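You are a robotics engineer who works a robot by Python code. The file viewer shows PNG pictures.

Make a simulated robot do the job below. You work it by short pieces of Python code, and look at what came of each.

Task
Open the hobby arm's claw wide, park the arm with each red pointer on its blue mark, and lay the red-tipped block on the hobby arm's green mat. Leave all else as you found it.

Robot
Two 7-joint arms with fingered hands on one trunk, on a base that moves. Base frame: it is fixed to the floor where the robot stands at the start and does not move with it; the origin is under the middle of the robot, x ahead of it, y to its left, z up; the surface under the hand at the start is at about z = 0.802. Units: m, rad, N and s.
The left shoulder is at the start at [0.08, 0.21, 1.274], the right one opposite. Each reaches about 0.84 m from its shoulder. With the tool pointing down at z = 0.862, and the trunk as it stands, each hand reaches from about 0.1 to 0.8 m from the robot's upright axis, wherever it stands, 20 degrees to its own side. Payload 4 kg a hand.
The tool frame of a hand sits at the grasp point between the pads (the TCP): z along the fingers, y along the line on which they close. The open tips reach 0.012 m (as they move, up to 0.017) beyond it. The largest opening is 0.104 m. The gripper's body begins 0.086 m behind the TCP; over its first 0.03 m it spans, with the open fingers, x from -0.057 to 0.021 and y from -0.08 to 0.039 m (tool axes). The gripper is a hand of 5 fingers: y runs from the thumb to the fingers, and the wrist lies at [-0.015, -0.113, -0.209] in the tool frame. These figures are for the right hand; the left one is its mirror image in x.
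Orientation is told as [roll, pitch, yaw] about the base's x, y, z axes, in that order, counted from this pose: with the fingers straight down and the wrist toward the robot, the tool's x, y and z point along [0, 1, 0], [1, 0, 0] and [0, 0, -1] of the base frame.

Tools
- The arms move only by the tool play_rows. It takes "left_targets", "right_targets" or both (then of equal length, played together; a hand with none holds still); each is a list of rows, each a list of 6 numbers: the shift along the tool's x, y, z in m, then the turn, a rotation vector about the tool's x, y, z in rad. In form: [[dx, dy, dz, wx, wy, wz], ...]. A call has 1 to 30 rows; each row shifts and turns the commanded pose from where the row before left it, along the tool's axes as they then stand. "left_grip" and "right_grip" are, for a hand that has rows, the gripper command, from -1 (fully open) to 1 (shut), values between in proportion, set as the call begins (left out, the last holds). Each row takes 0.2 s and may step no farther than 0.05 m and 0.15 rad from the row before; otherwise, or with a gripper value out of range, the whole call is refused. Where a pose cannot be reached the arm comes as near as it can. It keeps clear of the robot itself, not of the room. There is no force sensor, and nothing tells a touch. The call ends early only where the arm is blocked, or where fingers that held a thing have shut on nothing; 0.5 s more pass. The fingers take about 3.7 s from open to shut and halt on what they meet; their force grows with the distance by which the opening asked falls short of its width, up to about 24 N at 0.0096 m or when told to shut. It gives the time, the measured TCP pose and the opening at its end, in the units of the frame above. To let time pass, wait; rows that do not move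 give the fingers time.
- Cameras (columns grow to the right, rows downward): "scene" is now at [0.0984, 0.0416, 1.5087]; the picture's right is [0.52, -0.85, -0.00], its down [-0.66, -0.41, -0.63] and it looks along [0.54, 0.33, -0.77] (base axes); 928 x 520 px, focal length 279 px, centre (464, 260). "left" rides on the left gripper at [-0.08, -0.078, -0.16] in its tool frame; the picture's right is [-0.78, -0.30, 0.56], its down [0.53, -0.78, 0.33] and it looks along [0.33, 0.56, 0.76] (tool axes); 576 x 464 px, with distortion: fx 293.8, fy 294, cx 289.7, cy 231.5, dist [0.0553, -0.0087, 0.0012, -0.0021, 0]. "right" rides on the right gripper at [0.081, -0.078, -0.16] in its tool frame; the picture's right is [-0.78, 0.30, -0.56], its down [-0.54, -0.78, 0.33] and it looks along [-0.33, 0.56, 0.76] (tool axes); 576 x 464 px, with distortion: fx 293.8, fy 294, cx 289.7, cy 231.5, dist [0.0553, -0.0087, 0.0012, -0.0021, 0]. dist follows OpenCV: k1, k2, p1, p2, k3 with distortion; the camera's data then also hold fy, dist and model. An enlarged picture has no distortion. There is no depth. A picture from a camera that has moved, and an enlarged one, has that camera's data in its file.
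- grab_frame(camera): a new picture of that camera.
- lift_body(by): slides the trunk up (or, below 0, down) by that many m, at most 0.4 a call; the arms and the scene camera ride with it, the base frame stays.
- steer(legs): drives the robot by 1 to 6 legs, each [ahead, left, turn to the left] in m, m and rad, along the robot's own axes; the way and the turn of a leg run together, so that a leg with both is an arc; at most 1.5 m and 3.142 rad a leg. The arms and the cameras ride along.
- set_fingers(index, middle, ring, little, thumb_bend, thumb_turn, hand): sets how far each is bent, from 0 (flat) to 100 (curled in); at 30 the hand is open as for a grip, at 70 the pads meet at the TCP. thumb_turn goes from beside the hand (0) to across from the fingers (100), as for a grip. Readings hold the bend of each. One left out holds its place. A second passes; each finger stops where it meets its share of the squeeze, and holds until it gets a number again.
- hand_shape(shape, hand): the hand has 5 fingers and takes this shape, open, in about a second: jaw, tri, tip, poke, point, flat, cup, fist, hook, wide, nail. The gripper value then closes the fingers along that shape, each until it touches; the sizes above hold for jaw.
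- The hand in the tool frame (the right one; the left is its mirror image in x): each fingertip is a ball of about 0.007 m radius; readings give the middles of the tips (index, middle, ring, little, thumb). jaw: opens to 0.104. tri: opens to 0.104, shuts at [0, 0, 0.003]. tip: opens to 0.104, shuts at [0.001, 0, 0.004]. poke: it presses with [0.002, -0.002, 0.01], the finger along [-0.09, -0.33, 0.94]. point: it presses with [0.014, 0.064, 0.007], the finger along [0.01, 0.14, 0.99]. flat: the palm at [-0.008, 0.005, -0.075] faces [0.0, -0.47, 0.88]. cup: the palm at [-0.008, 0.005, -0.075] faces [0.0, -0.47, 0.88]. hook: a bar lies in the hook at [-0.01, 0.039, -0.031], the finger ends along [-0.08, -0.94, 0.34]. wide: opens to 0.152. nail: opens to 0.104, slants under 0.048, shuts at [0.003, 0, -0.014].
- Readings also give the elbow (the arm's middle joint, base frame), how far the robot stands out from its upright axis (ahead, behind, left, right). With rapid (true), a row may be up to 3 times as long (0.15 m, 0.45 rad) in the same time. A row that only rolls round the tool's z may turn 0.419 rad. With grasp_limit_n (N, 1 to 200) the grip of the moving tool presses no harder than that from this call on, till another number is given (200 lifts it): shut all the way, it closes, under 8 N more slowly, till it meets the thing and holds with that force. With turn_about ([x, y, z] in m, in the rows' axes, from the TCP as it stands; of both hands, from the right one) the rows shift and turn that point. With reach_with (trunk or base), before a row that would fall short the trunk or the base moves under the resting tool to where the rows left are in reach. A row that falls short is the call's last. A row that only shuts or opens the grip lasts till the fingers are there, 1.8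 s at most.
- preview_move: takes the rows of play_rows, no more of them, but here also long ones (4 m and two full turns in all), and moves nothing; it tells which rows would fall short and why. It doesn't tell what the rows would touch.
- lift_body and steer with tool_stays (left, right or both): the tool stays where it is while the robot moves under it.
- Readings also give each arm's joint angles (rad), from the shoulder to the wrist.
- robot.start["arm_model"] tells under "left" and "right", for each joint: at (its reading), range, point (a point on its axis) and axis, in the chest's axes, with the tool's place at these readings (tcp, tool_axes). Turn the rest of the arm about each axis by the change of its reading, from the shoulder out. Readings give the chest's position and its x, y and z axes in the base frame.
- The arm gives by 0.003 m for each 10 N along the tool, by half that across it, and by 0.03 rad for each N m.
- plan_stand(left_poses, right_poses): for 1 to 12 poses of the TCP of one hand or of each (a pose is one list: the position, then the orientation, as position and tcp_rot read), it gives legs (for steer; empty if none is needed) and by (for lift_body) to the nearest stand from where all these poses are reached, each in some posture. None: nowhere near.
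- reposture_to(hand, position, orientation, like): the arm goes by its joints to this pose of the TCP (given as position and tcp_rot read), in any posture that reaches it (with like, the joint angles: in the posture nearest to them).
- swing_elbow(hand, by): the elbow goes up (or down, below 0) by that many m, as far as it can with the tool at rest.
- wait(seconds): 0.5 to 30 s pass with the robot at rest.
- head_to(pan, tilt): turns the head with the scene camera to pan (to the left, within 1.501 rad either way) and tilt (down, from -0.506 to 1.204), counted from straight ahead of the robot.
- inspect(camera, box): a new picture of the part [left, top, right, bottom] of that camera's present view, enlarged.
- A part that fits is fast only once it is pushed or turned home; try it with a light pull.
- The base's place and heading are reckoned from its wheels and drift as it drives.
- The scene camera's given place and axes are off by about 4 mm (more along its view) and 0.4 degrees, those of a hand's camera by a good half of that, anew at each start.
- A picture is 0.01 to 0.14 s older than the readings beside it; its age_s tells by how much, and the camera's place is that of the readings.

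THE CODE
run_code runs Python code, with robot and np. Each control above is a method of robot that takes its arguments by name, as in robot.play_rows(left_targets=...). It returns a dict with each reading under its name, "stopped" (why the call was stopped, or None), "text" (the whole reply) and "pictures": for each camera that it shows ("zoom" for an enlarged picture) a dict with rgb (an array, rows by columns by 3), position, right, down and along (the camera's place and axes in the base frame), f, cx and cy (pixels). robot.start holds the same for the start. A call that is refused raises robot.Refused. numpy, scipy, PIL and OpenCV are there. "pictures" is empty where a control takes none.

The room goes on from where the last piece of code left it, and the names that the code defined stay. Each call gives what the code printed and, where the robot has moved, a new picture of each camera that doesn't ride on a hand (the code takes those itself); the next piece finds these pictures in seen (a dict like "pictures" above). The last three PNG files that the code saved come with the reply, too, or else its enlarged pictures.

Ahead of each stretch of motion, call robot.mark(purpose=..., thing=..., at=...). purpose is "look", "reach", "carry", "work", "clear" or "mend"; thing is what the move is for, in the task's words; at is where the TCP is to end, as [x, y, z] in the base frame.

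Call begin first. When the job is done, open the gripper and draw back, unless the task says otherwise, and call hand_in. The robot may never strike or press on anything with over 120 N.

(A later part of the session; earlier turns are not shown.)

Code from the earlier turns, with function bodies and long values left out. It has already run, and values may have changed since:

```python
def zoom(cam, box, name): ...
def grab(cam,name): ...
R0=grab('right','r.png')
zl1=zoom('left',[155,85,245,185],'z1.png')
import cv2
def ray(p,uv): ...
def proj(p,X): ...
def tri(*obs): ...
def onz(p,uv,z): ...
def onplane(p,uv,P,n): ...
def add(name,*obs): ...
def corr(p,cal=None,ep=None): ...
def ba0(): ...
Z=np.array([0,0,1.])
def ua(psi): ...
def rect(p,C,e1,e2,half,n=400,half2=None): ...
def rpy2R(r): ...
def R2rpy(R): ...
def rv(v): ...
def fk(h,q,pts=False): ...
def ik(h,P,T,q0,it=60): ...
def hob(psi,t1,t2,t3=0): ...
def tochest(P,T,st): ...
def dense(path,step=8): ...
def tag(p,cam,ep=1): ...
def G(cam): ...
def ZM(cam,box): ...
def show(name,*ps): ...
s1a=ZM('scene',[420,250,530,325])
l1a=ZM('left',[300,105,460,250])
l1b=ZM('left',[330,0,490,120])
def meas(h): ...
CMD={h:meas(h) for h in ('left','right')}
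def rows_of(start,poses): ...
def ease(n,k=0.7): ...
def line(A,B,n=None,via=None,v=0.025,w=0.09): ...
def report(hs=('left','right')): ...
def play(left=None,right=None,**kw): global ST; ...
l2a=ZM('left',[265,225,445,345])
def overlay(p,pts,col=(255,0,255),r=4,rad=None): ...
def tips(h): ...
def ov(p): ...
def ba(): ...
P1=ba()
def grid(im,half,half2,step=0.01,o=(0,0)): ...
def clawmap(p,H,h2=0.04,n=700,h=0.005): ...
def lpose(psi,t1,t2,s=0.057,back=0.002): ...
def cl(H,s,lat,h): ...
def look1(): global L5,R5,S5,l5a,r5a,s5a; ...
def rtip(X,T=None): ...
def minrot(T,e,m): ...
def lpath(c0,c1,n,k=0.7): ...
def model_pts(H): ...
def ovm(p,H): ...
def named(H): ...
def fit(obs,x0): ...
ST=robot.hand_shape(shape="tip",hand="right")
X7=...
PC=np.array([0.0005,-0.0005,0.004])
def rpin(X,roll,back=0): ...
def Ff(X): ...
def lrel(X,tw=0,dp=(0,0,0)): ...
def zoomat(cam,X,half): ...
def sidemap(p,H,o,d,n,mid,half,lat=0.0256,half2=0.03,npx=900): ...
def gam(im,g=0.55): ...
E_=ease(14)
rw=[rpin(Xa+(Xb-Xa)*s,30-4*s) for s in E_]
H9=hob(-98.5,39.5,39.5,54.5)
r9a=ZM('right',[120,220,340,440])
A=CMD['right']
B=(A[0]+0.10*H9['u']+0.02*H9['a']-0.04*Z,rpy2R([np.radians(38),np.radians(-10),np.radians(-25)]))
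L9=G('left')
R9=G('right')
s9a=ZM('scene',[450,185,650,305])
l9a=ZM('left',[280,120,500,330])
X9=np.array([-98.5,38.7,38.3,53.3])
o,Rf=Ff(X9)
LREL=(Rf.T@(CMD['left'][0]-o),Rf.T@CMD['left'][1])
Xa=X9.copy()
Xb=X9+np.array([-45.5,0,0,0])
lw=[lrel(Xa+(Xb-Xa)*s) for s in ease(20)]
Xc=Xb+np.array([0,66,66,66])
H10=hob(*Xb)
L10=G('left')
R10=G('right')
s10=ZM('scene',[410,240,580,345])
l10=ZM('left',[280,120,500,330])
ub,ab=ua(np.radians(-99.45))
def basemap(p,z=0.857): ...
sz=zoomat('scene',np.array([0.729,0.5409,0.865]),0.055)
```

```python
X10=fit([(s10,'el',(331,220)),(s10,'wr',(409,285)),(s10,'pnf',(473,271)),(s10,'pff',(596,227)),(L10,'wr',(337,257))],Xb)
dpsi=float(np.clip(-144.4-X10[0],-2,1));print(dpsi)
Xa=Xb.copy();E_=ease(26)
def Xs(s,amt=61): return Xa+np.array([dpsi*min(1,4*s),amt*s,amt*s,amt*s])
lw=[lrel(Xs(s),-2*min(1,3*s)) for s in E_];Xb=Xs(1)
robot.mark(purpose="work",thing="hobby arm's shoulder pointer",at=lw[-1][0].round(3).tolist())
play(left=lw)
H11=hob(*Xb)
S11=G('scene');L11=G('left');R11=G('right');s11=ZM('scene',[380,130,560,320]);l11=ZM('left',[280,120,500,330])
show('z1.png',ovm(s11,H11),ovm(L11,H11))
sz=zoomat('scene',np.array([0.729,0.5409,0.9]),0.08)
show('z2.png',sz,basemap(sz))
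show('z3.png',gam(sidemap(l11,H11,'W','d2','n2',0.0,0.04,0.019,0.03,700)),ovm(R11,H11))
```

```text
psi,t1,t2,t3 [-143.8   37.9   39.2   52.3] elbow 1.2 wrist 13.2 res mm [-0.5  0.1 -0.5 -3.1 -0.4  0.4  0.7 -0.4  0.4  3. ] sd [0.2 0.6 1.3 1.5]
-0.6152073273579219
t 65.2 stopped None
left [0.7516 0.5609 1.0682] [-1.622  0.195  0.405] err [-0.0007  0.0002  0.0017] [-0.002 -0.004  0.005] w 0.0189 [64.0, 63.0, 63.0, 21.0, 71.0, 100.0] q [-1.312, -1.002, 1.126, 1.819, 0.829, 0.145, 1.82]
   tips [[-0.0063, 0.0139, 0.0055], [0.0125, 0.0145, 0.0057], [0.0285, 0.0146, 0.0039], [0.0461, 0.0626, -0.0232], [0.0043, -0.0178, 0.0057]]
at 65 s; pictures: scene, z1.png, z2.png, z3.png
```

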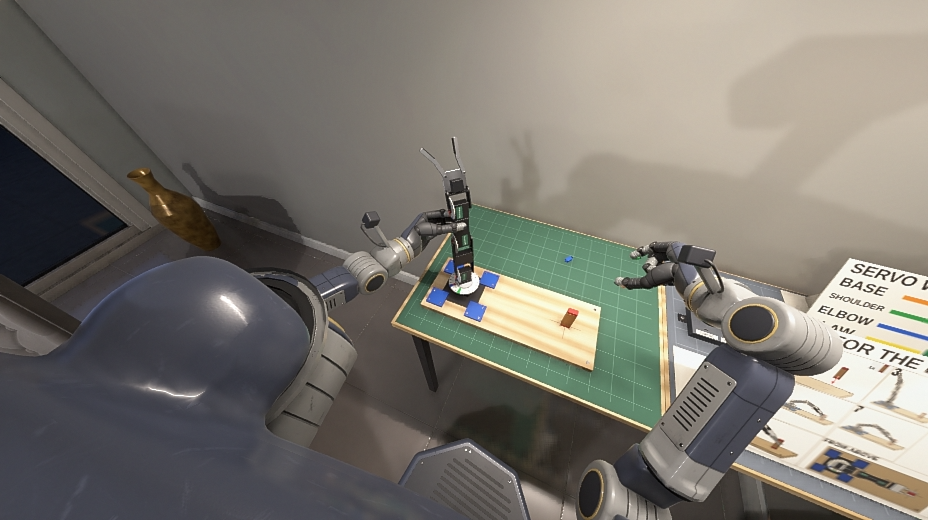

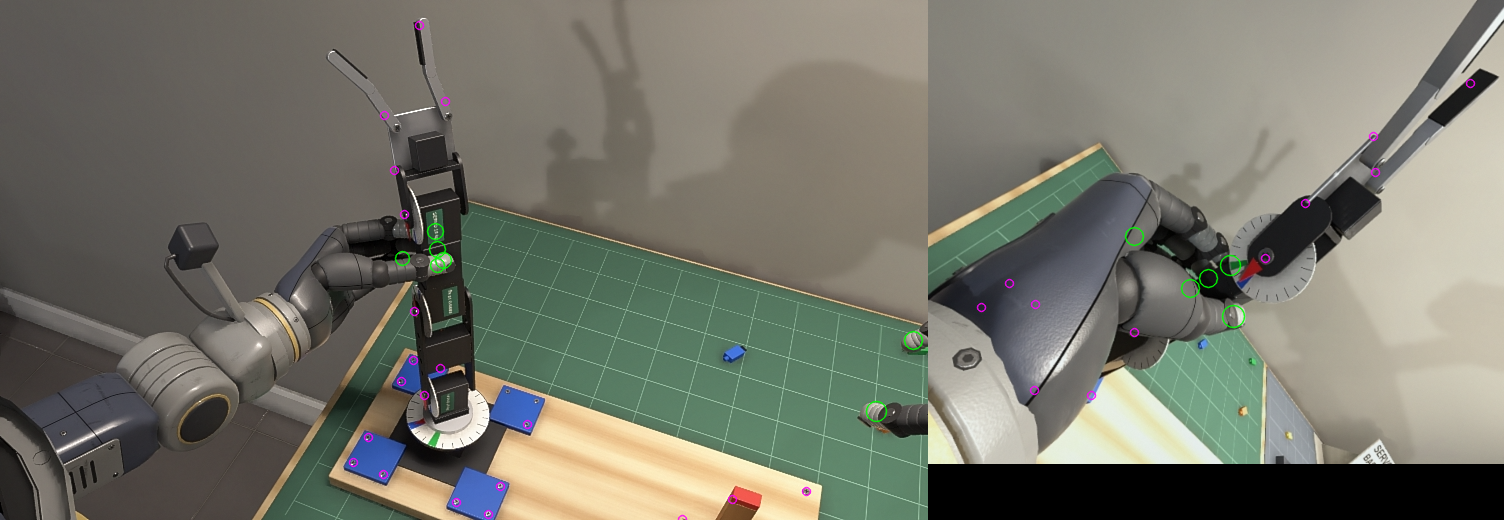

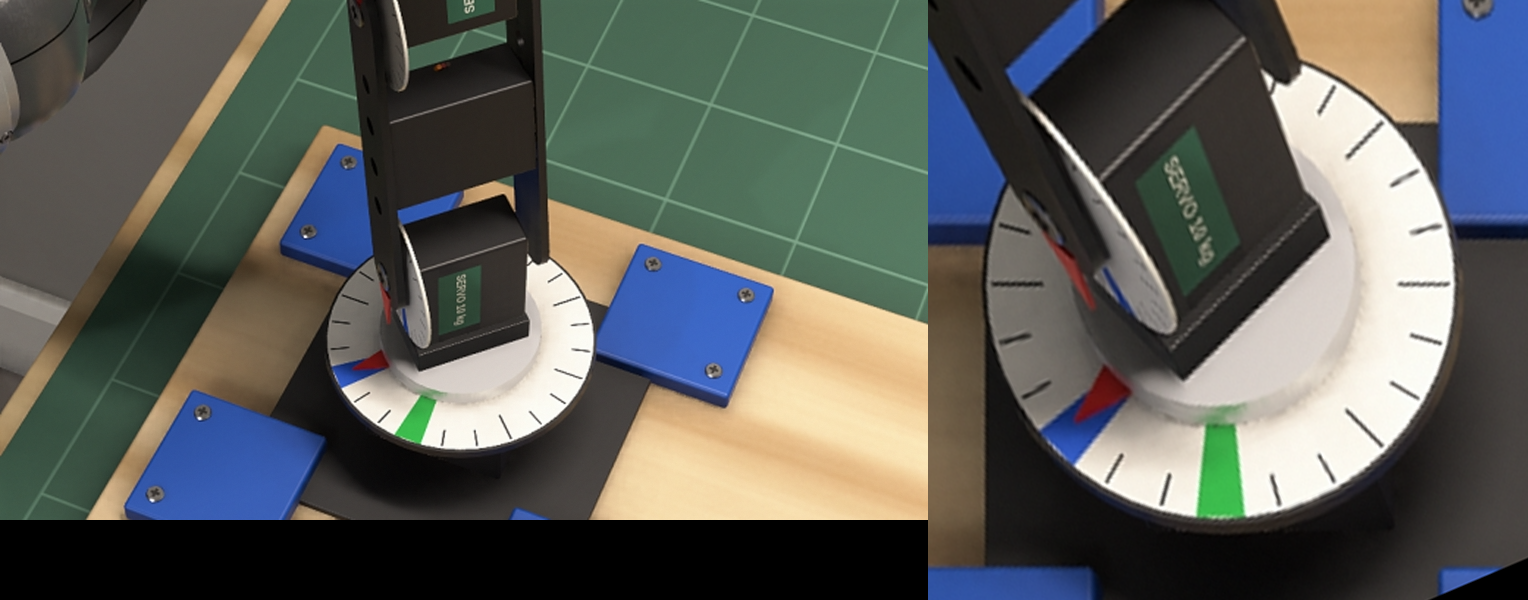

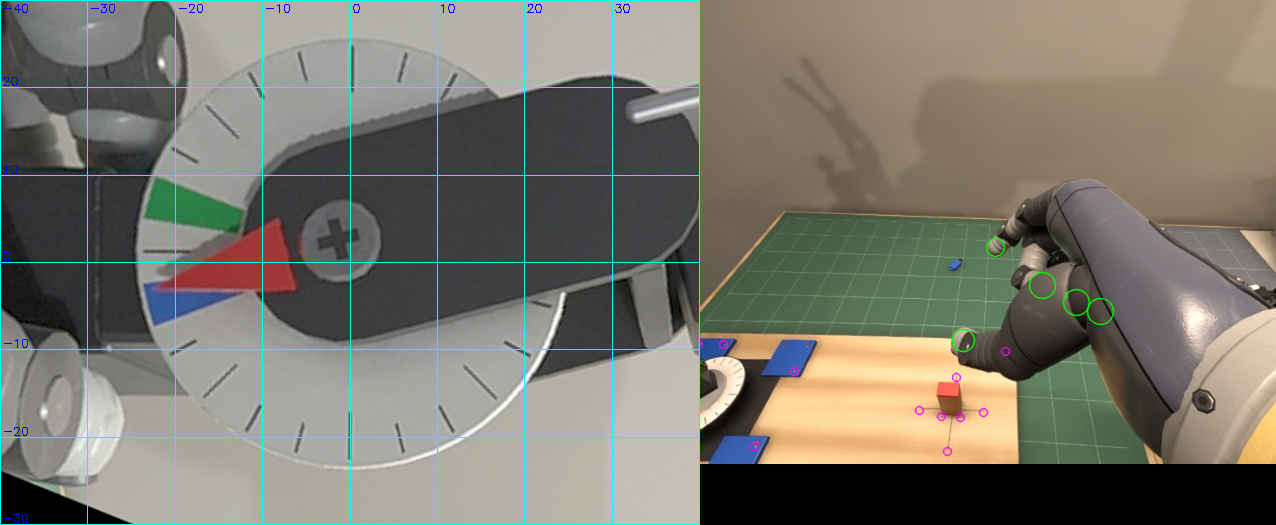

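```python
H0=hob(-99.45,30,-15.3,-30)
def polar(p,H,k,e1,e2,lat=0.019,n=500): return gam(rect(p,H[k]+lat*H['a'],e1,e2,0.03,n),0.7)
show('z1.png',polar(zl1,H0,'S',H0['u'],Z),polar(l1a,H0,'S',H0['u'],Z),polar(s1a,H0,'S',H0['u'],Z))
show('z2.png',polar(zl1,H0,'E',H0['d2'],H0['n2']),polar(l1b,H0,'E',H0['d2'],H0['n2']),polar(l2a,H0,'E',H0['d2'],H0['n2']))
se=zoomat('scene',H11['E'],0.06);show('z3.png',gam(ovm(se,H11)['rgb']),gam(ovm(ZM('left',[130,290,280,420]),H11)['rgb']))
```

```text
at 65 s; pictures: z1.png, z2.png, z3.png
```

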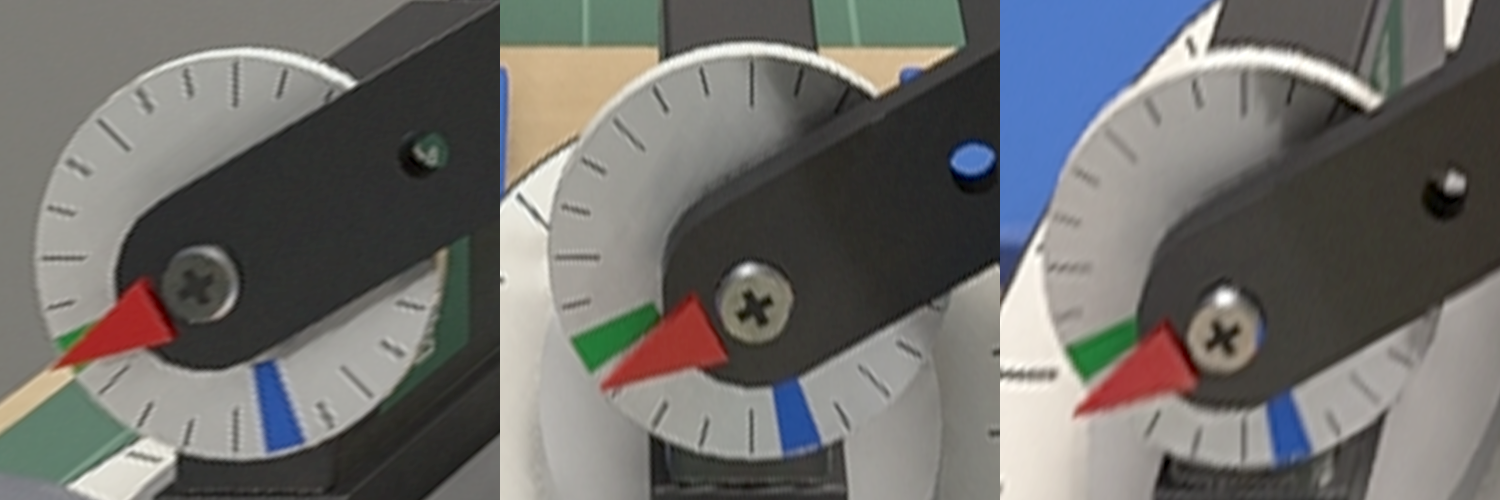

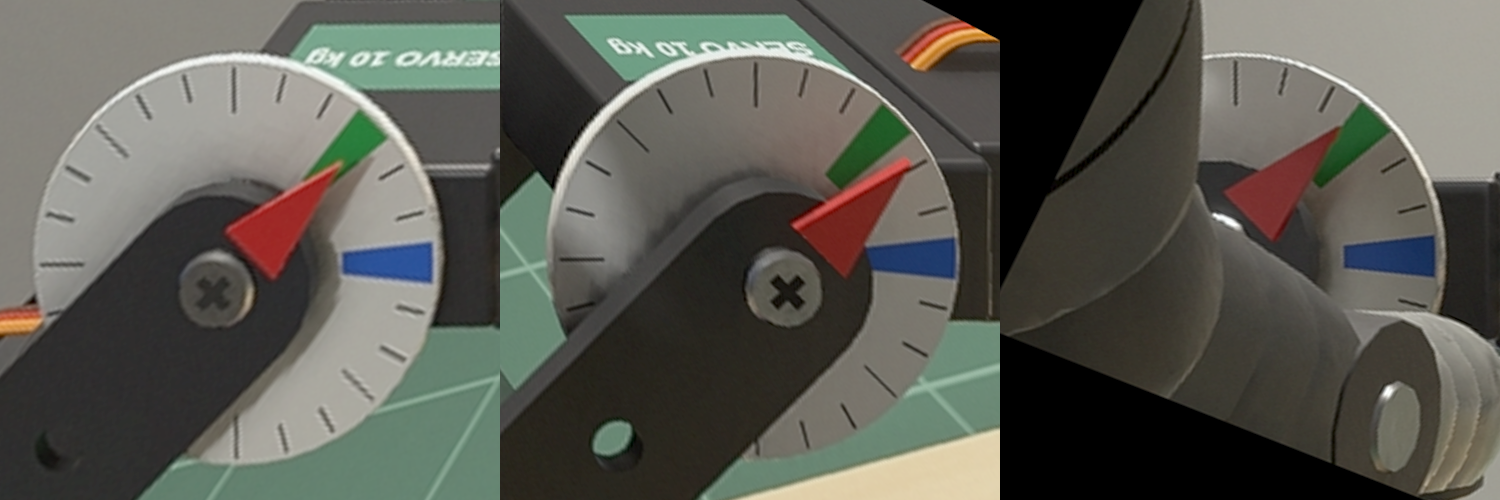

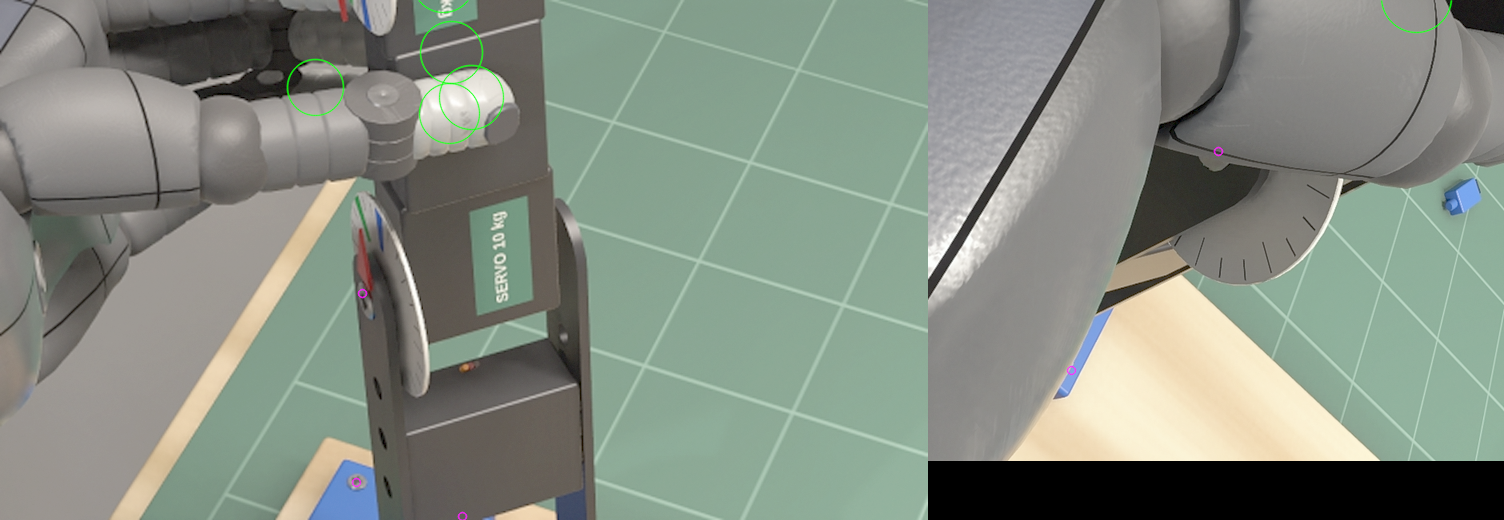

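```python
Xa=Xb.copy();Xb=Xa+np.array([0,5.3,5.3,5.3])
lw=[lrel(Xa+(Xb-Xa)*s,-2) for s in ease(5)]
robot.mark(purpose="work",thing="hobby arm's shoulder pointer",at=lw[-1][0].round(3).tolist())
play(left=lw)
HF=hob(-144.45,105,105,120)
S12=G('scene');L12=G('left');s12=ZM('scene',[400,125,530,305]);l12=ZM('left',[280,120,500,330]);l12e=ZM('left',[140,300,260,400])
show('z1.png',ovm(s12,HF),ovm(l12,HF))
show('z2.png',gam(sidemap(l12,HF,'W','d2','n2',0.0,0.04,0.019,0.03,700)),gam(sidemap(l12e,HF,'E','d1','n1',-0.01,0.04,0.019,0.03,700)))
s12b=zoomat('scene',HF['S']+0.045*Z,0.09);show('z3.png',gam(ovm(s12b,HF)['rgb'],0.7),basemap(s12b))
```

```text
t 66.5 stopped None
left [0.7655 0.5711 1.0636] [-1.64   0.287  0.403] err [0.0012 0.0019 0.0006] [-0.    -0.002  0.008] w 0.0186 [63.0, 62.0, 62.0, 21.0, 71.0, 100.0] q [-1.374, -1.068, 1.138, 1.775, 0.895, 0.148, 1.913]
   tips [[-0.006, 0.0146, 0.0047], [0.0126, 0.0154, 0.006], [0.0285, 0.0146, 0.0039], [0.0461, 0.0626, -0.0232], [0.0036, -0.0176, 0.0058]]
at 67 s; pictures: scene, z1.png, z2.png, z3.png
```

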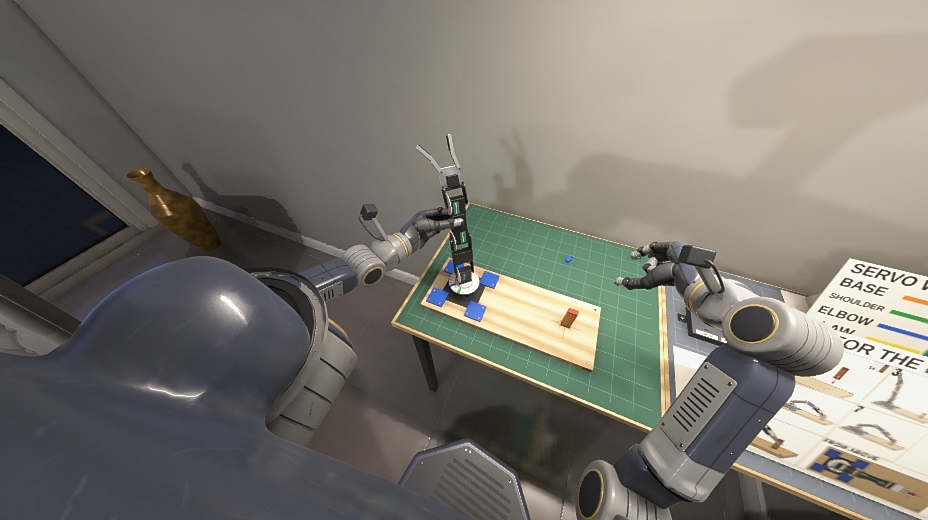

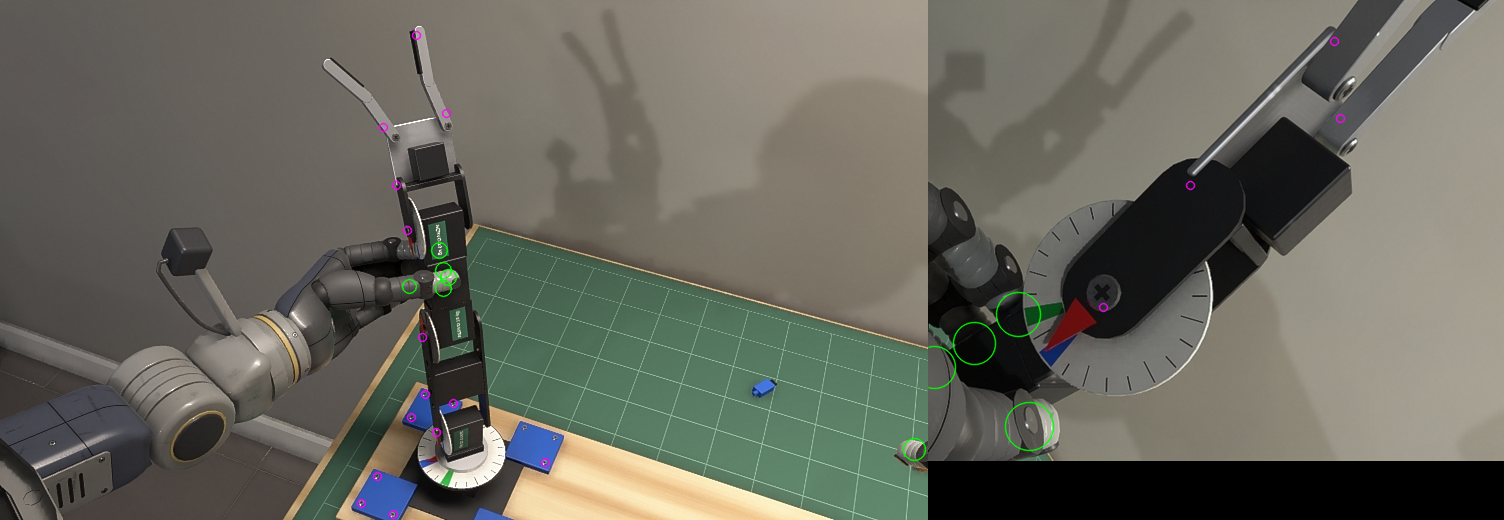

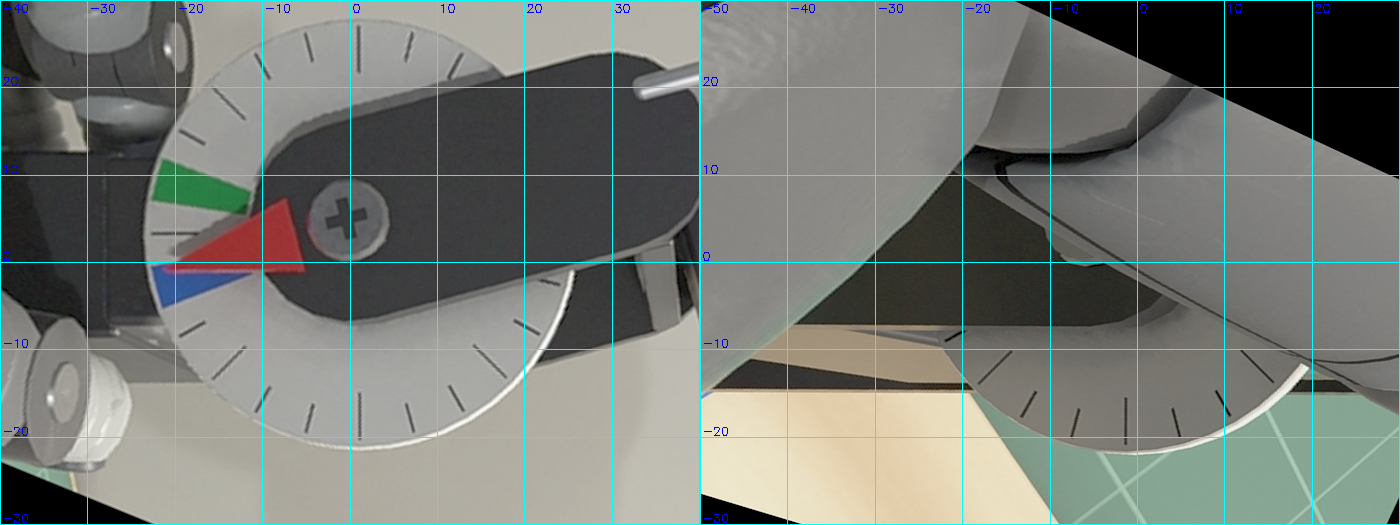

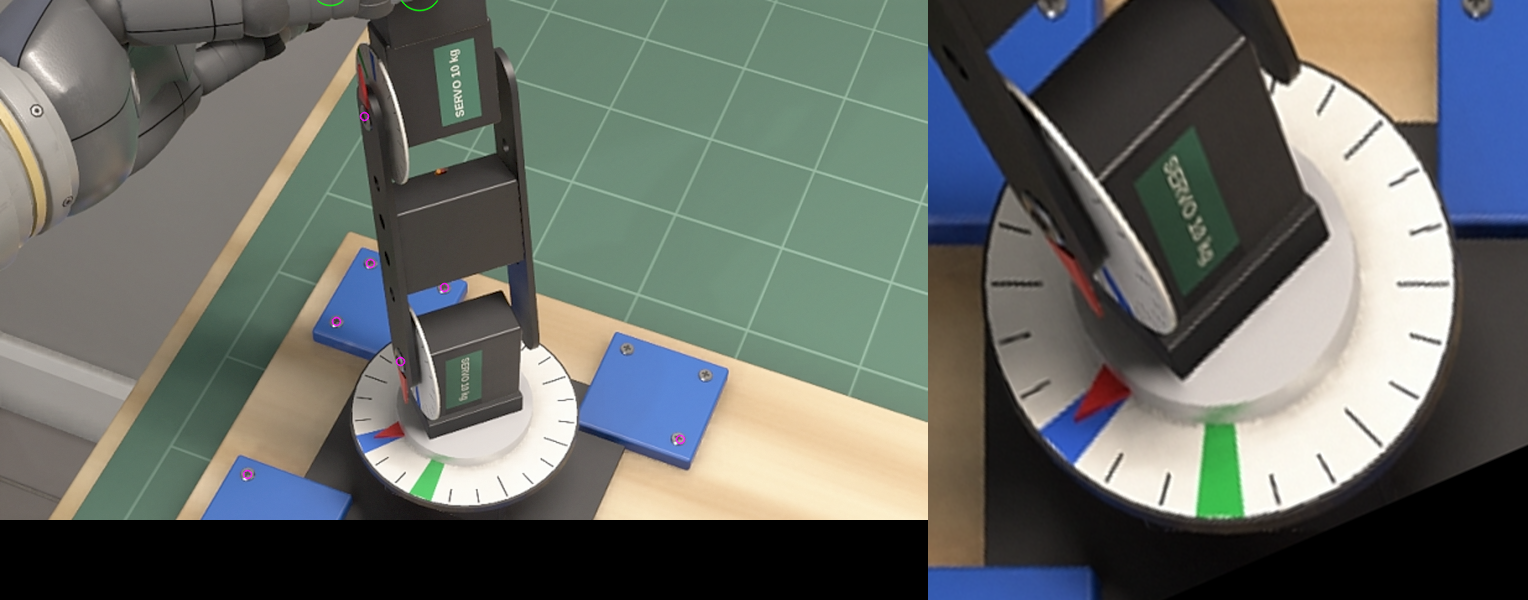

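```python
BC=np.mean([P1[k] for k in ('bt_fb','bt_ff','bt_nb','bt_nf')],0);print(BC)
tl_=np.radians(28);zt=-ab*np.cos(tl_)-Z*np.sin(tl_);TB=np.stack([np.cross(ub,zt),ub,zt],1)
GP=np.array([BC[0],BC[1],0.881])+0.0015*ab
pick=(GP-TB@PC,TB);prepick=(pick[0]-0.055*zt,TB)
RL=rv(Z*np.radians(45))@rv(-ub*np.pi/2);print('up ->',RL@Z,'near face ->',RL@ab)
place=(np.array([0.645,0.105,0.812]),RL@TB);print(R2rpy(TB),R2rpy(place[1]))
A=CMD['left'];LB=(np.array([0.63,0.70,0.97]),rv(Z*0.25)@A[1]);n=22
lw=line(A,LB,n,via=A[0]-0.13*A[1][:,2]);rw=line(CMD['right'],prepick,n,via=[0.61,0.24,0.99])
print(robot.preview_move(left_targets=rows_of(CMD['left'],lw),right_targets=rows_of(CMD['right'],rw))['text'])
print(robot.preview_move(right_targets=rows_of(CMD['right'],rw[1::2]+[pick]+line(pick,place,10,via=[0.66,0.18,0.98])))['text'])
print(np.abs(np.array(rows_of(CMD['right'],rw))).max(0),np.linalg.norm(np.array(rows_of(CMD['right'],rw))[:,3:],axis=1).max())
st=(0.176,0.431,-0.314,0);q=np.array(ST['right_joint angles'])
for P,T in rw[1::3]+[pick]+line(pick,place,5,via=[0.66,0.18,0.98]):
    q,e,m,Jp=ik('right',*tochest(P,T,st),q,it=14);print(q.round(2),round(e,4),Jp[3].round(2),Jp[5].round(2))
```

```text
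[0.6817 0.2513 0.8942]
up -> [0.8136 0.5814 0.    ] near face -> [-0. -0.  1.]
[ 1.0821  0.     -1.7357] [-0.4887  0.     -0.9503]
every row is in reach
left fingertips at the last pose, as now bent (base frame): [[0.645, 0.705, 0.972], [0.643, 0.701, 0.955], [0.638, 0.699, 0.939], [0.655, 0.743, 0.907], [0.619, 0.684, 0.973]]
right fingertips at the last pose, as now bent (base frame): [[0.627, 0.227, 0.907], [0.585, 0.272, 0.923], [0.57, 0.278, 0.913], [0.56, 0.281, 0.906], [0.637, 0.295, 0.907]]
every row is in reach
right fingertips at the last pose, as now bent (base frame): [[0.663, 0.077, 0.809], [0.654, 0.118, 0.858], [0.645, 0.114, 0.874], [0.638, 0.111, 0.884], [0.624, 0.134, 0.81]]
[0.0088 0.0073 0.0066 0.055  0.015  0.0581] 0.08144925351144272
[-0.43  0.43  0.36  1.96  0.23 -1.38  0.45] 0.0 [ 0.17 -0.16 -0.28] [ 0.37 -0.18 -0.06]
[-0.54  0.24  0.36  2.03  0.08 -1.19  0.68] 0.0 [ 0.12 -0.18 -0.3 ] [ 0.34 -0.15 -0.09]
[-0.69  0.05  0.32  2.05 -0.25 -0.99  1.14] 0.0 [ 0.07 -0.21 -0.3 ] [ 0.3  -0.12 -0.13]
[-0.81 -0.05  0.2   1.96 -0.72 -0.98  1.76] 0.0 [ 0.05 -0.23 -0.3 ] [ 0.28 -0.08 -0.18]
[-0.87 -0.03  0.09  1.8  -1.03 -1.15  2.24] 0.0 [ 0.06 -0.23 -0.3 ] [ 0.26 -0.03 -0.22]
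[-0.91  0.06  0.03  1.61 -1.16 -1.33  2.55] 0.0 [ 0.08 -0.21 -0.3 ] [ 0.26  0.02 -0.25]
[-0.94  0.15  0.02  1.44 -1.19 -1.46  2.74] 0.0 [ 0.09 -0.19 -0.3 ] [ 0.27  0.05 -0.27]
[-0.9   0.31  0.08  1.15 -1.22 -1.36  2.87] 0.0 [ 0.12 -0.15 -0.29] [ 0.32  0.07 -0.31]
[-0.87  0.28  0.13  1.34 -1.1  -1.36  2.45] 0.0 [ 0.12 -0.16 -0.29] [ 0.34  0.04 -0.26]
[-0.79  0.34  0.2   1.47 -0.93 -1.44  1.82] 0.0 [ 0.13 -0.15 -0.29] [ 0.37  0.01 -0.2 ]
[-0.68  0.46  0.24  1.36 -0.86 -1.52  1.29] 0.0 [ 0.17 -0.13 -0.28] [ 0.43 -0.02 -0.19]
[-0.58  0.57  0.26  1.07 -0.89 -1.5   1.  ] 0.0 [ 0.2  -0.13 -0.26] [ 0.48 -0.03 -0.23]
[-0.51  0.65  0.25  0.8  -0.95 -1.44  0.91] 0.0 [ 0.22 -0.12 -0.25] [ 0.51 -0.03 -0.27]
at 67 s; pictures: scene
```

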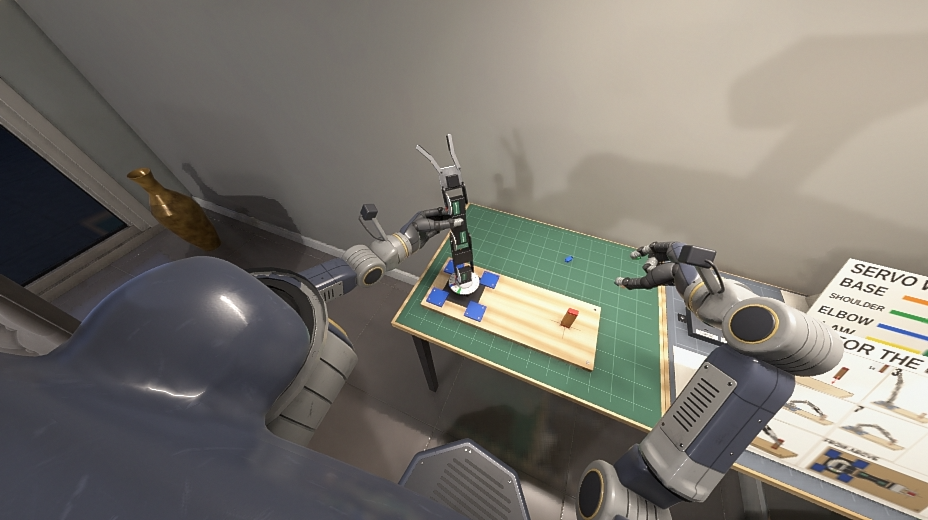

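```python
def campose(P,T):
    Pm,Tm=meas('left');q=dict(corr(L12))
    q['position']=P+T@Tm.T@(q['position']-Pm)
    for k in ('right','down','along'): q[k]=T@Tm.T@q[k]
    return q
LB=(np.array([0.64,0.71,0.97]),rv(Z*0.6)@A[1])
print(proj(campose(*LB),np.array(model_pts(HF))).round(0))
lw=line(A,LB,n,via=A[0]-0.15*A[1][:,2])
lw=[(p,rv(Z*0.6*s**2)@A[1]) for (p,t),s in zip(lw,ease(n))]
pv=robot.preview_move(left_targets=rows_of(CMD['left'],lw),right_targets=rows_of(CMD['right'],rw))['text'];print(pv)
assert pv.startswith('every row')
robot.mark(purpose="clear",thing="hobby arm",at=LB[0].round(3).tolist())
ST=robot.set_fingers(hand="left",index=38,middle=38,ring=38,thumb_bend=38);report(['left'])
assert ST['left_width']>0.06
robot.mark(purpose="reach",thing="red-tipped block",at=pick[0].round(3).tolist())
play(left=lw,right=rw)
S13=G('scene');L13=G('left');R13=G('right');show('z1.png',ovm(L13,HF),ov(R13))
lz=[zoomat('left',HF[k]+0.022*HF['a'],0.04) for k in 'SEW']
show('z2.png',*[gam(p['rgb'],0.7) for p in lz])
show('z3.png',ov(ZM('right',[200,160,400,380])),ov(ZM('scene',[520,280,620,370])))
```

```text
[[315. 416.]
 [419. 380.]
 [540. 342.]
 [614. 282.]
 [608. 315.]
 [568. 312.]
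 [673. 271.]]
every row is in reach
left fingertips at the last pose, as now bent (base frame): [[0.652, 0.72, 0.972], [0.651, 0.715, 0.955], [0.647, 0.712, 0.939], [0.648, 0.759, 0.907], [0.635, 0.691, 0.973]]
right fingertips at the last pose, as now bent (base frame): [[0.627, 0.227, 0.907], [0.585, 0.272, 0.923], [0.57, 0.278, 0.913], [0.56, 0.281, 0.906], [0.637, 0.295, 0.907]]
t 68.4 stopped None
left [0.7645 0.5697 1.0628] [-1.64   0.291  0.4  ] err [ 0.0002  0.0005 -0.0002] [-0.002  0.002  0.005] w 0.0838 [38.0, 38.0, 38.0, 21.0, 38.0, 100.0] q [-1.372, -1.07, 1.131, 1.778, 0.894, 0.15, 1.913]
   tips [[-0.0055, 0.0494, 0.0046], [0.0108, 0.0481, 0.0038], [0.028, 0.0496, 0.0], [0.0461, 0.0626, -0.0232], [0.0099, -0.0484, 0.0017]]
t 73.9 stopped None
left [0.639  0.7091 0.9698] [-1.637  0.292  0.995] err [-0.001  -0.0009 -0.0002] [-0.002  0.004 -0.001] w 0.0838 [38.0, 38.0, 38.0, 21.0, 38.0, 100.0] q [-0.202, -0.78, 0.574, 1.845, 0.347, 0.264, 1.916]
   tips [[-0.0055, 0.0494, 0.0046], [0.0108, 0.0481, 0.0038], [0.028, 0.0496, 0.0], [0.0461, 0.0626, -0.0232], [0.0101, -0.0489, 0.0017]]
right [0.6303 0.2605 0.909 ] [ 1.082 -0.004 -1.735] err [0.0018 0.0009 0.0007] [-0.004  0.001  0.001] w 0.052 [49.0, 93.0, 95.0, 96.0, 51.0, 100.0] q [-0.941, 0.19, 0.005, 1.379, -1.189, -1.497, 2.803]
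   tips [[0.0001, 0.0333, 0.0039], [-0.0091, -0.0043, -0.0466], [-0.0251, -0.0072, -0.0561], [-0.0359, -0.0077, -0.062], [0.0, -0.0348, 0.002]]
at 74 s; pictures: scene, z1.png, z2.png, z3.png
```

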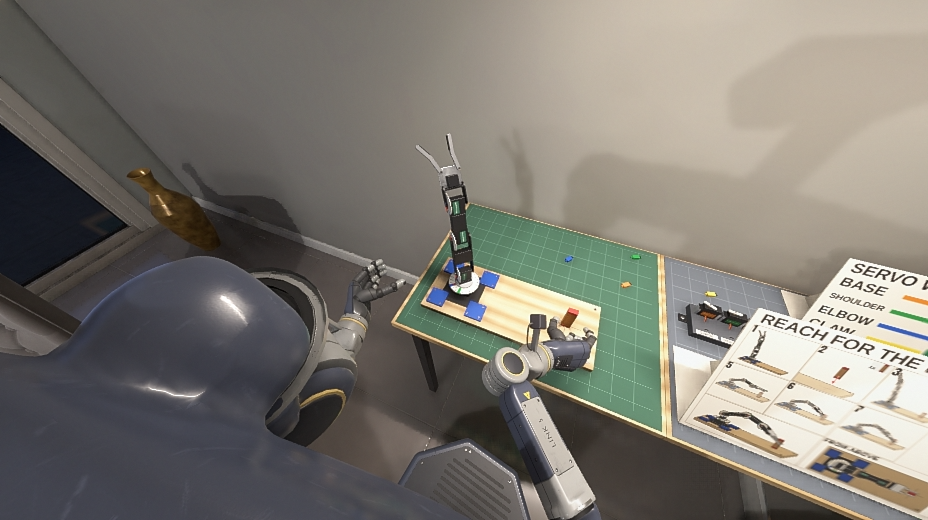

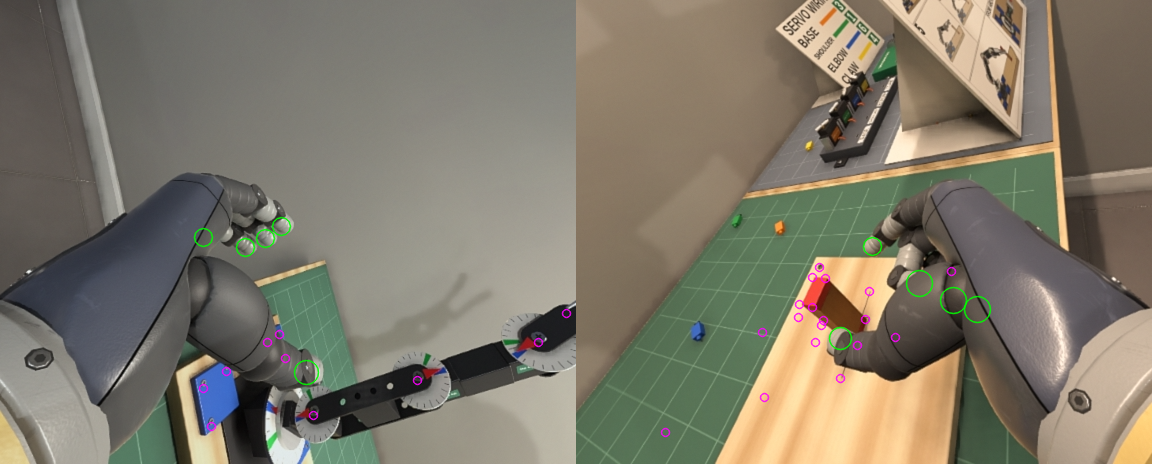

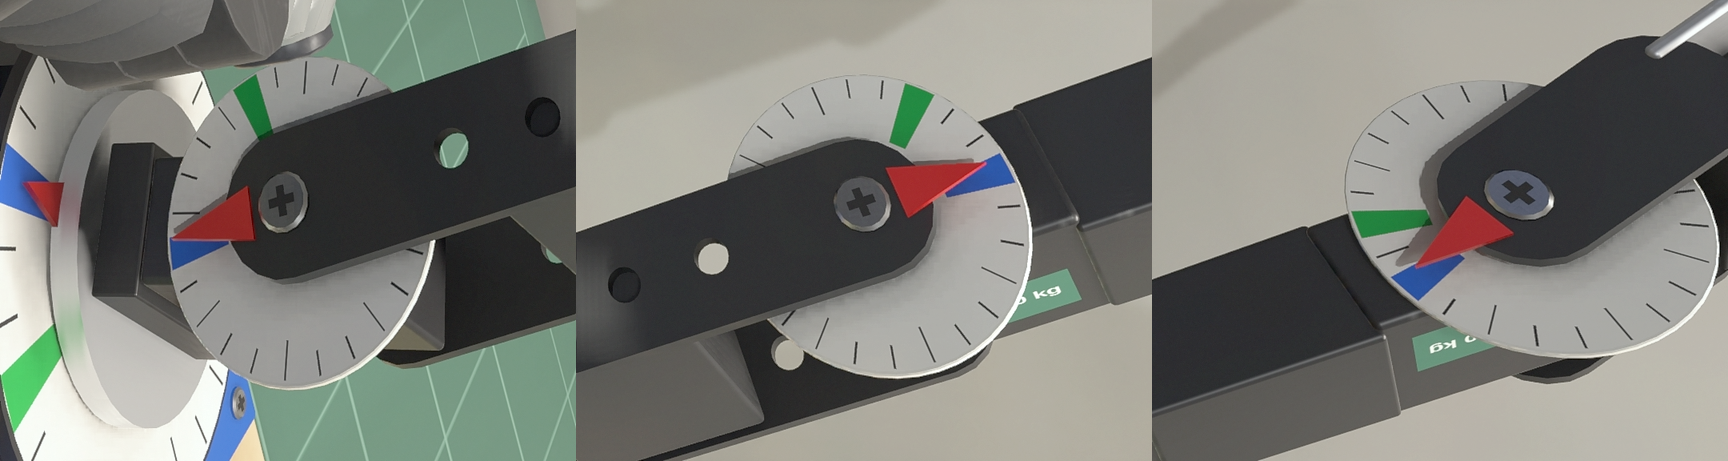

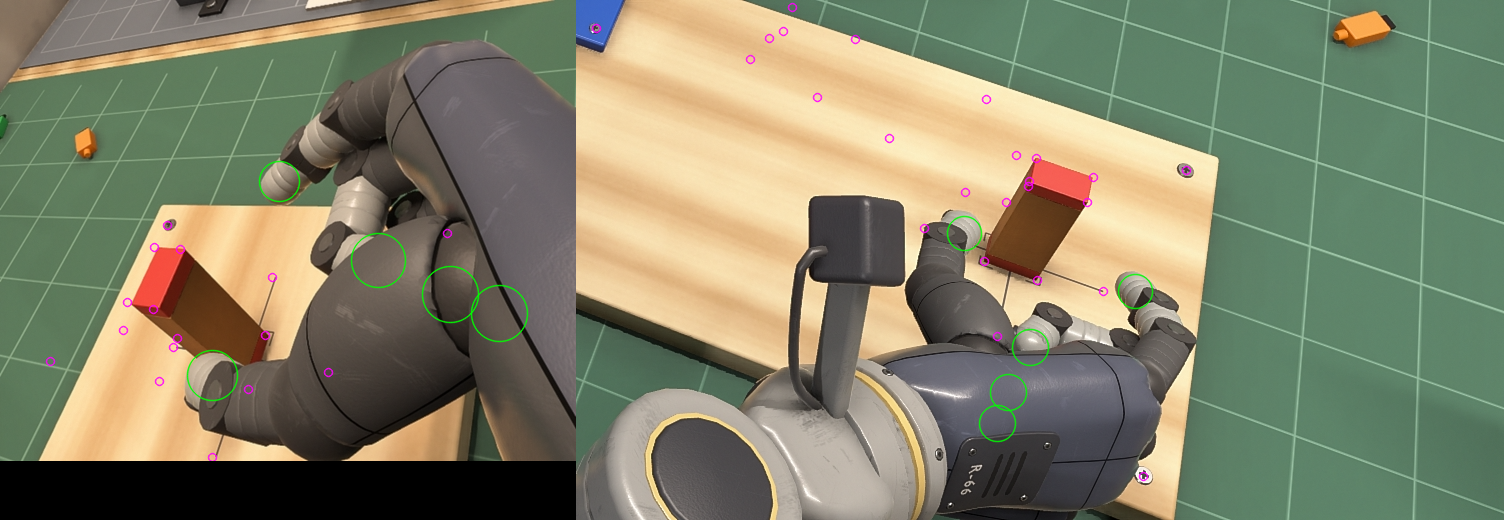

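```python
def dial_read(p,C,e1,e2,half=0.03,n=600):
    im=rect(p,C,e1,e2,half,n).astype(int);r,g,b=im[...,0],im[...,1],im[...,2]
    out={}
    for nm,m in (('red',(r>g*1.8)&(r>b*1.8)&(r>70)),('blue',(b>r*1.8)&(b>g*1.35)&(b>80)),('green',(g>r*1.8)&(g>b*1.5)&(g>60))):
        cs=cv2.findContours(m.astype(np.uint8),cv2.RETR_EXTERNAL,cv2.CHAIN_APPROX_NONE)[0];c=max(cs,key=cv2.contourArea)
        if nm=='red':
            t=cv2.minEnclosingTriangle(c.astype(np.float32))[1][:,0];L=[np.linalg.norm(t[(i+1)%3]-t[(i+2)%3]) for i in range(3)];i=int(np.argmin(L));d=t[i]-(t.sum(0)-t[i])/2
        else:
            M=cv2.moments(c);th=0.5*np.arctan2(2*M['mu11'],M['mu20']-M['mu02']);d=np.array([np.cos(th),np.sin(th)]);d*=np.sign(d@(np.array([M['m10'],M['m01']])/M['m00']-n/2))
        out[nm]=round(float(np.degrees(np.arctan2(-d[1],d[0]))),1)
    return out,im.astype(np.uint8)
ims=[]
for p,k,d,nn in zip(lz,'SEW',(-HF['d1'],HF['d1'],-HF['d3']),(-HF['n1'],HF['n1'],-HF['n3'])):
    o,im=dial_read(p,HF[k]+0.02*HF['a'],d,nn,n=500);print(k,o);ims.append(im)
show('z1.png',*ims)
sm=ZM('scene',[560,240,680,420]);rm=ZM('right',[150,140,490,290]);S0c=np.array([0.729,0.5409,0])
def hp(im): g=cv2.cvtColor(im,cv2.COLOR_RGB2GRAY).astype(np.float32);return np.clip(cv2.GaussianBlur(g,(0,0),1.2)-cv2.GaussianBlur(g,(0,0),6),-3,8)
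for zz in np.arange(0.796,0.811,0.001):
    C=S0c+0.45*ub-0.12*ab+zz*Z
    a_,b_=hp(rect(sm,C,ub,-ab,0.06,240)),hp(rect(rm,C,ub,-ab,0.06,240))
    C=S0c+0.45*ub+0.03*ab+zz*Z
    c_,d_=hp(rect(sm,C,ub,-ab,0.06,240)),hp(rect(R0,C,ub,-ab,0.06,240))
    print(round(zz,3),round(np.corrcoef(a_.ravel(),b_.ravel())[0,1],3),round(np.corrcoef(c_.ravel(),d_.ravel())[0,1],3))
pl=np.array([0.645,0.105,0.803]);ax=RL@Z
show('z2.png',overlay(sm,[pl+0.013*ax,pl,pl-0.061*ax]),overlay(rm,[pl+0.013*ax,pl,pl-0.061*ax]))
```

```text
S {'red': -1.0, 'blue': 58.8, 'green': -74.8}
E {'red': 0.3, 'blue': 7.9, 'green': 45.3}
W {'red': -0.8, 'blue': -7.1, 'green': -28.5}
0.796 0.335 0.26
0.797 0.373 0.305
0.798 0.35 0.423
0.799 0.376 0.604
0.8 0.322 0.779
0.801 0.254 0.887
0.802 0.227 0.821
0.803 0.224 0.67
0.804 0.228 0.51
0.805 0.208 0.402
0.806 0.108 0.387
0.807 -0.023 0.405
0.808 -0.167 0.433
0.809 -0.272 0.467
0.81 -0.33 0.495
0.811 -0.334 0.505
at 74 s; pictures: z1.png, z2.png
```

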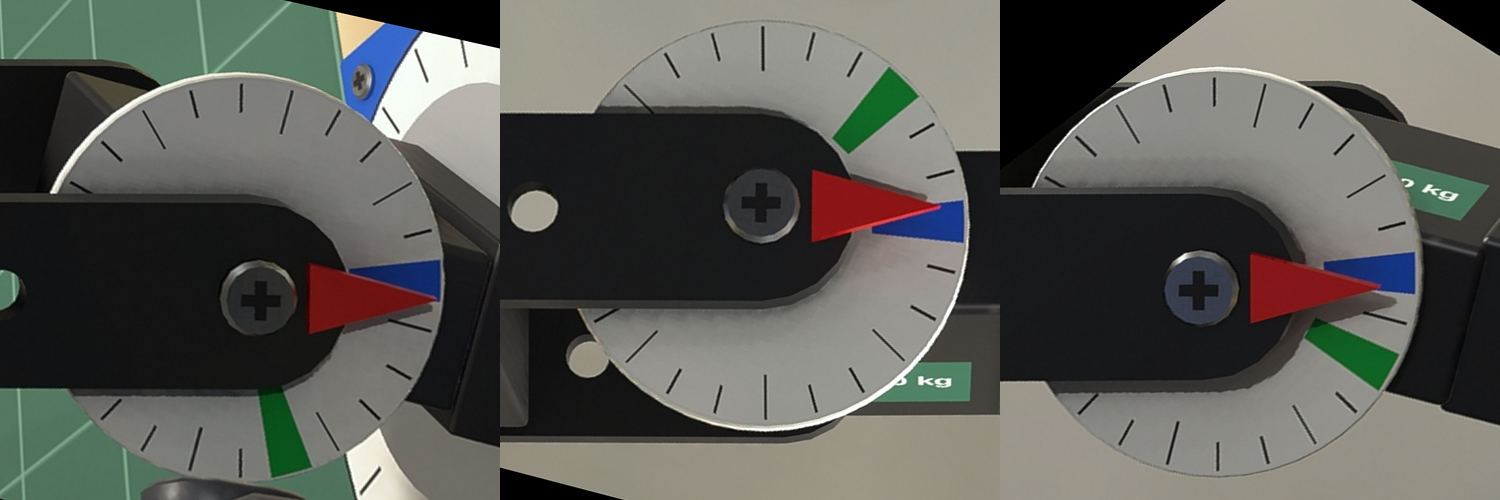

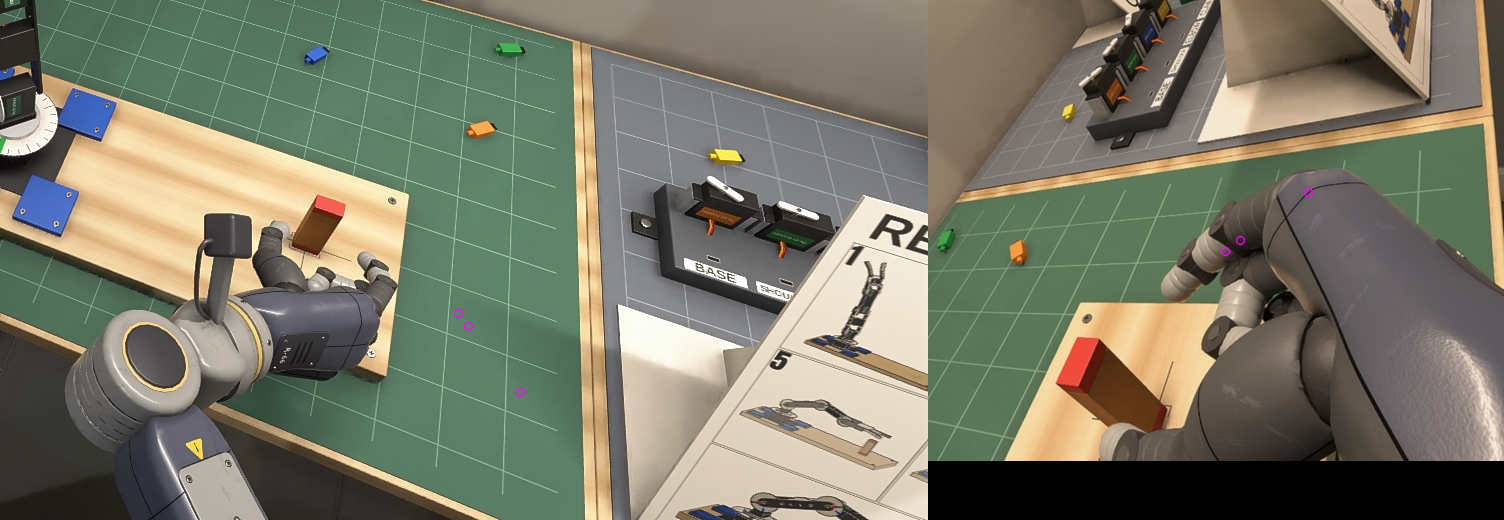

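```python
GP=np.array([BC[0],BC[1],0.8805])+0.0025*ab
pick=(GP-TB@np.array([0.0003,-0.001,0.0035]),TB)
robot.mark(purpose="reach",thing="red-tipped block",at=pick[0].round(3).tolist())
play(right=line(CMD['right'],pick,7),right_grip=0.2)
r14=ZM('right',[220,200,380,360]);s14=ZM('scene',[535,285,615,355])
show('z1.png',ov(r14),ov(s14))
for i in (0,4):
    X=tips('right')[i]-BC;print(np.array([X@ub,X@ab,X[2]]))
```

```text
t 75.7 stopped None
right [0.6775 0.2523 0.8811] [ 1.082 -0.004 -1.735] err [ 0.0017  0.0011 -0.0008] [-0.004  0.001  0.001] w 0.0423 [53.0, 93.0, 95.0, 96.0, 54.0, 100.0] q [-0.867, 0.304, 0.03, 1.155, -1.211, -1.367, 2.871]
   tips [[-0.0002, 0.0278, 0.0037], [-0.0087, -0.0033, -0.0473], [-0.0251, -0.0072, -0.0561], [-0.0359, -0.0077, -0.062], [-0.0004, -0.0291, 0.003]]
[ 0.0275  0.0011 -0.0149]
[-0.0294  0.0018 -0.015 ]
at 76 s; pictures: scene, z1.png
```

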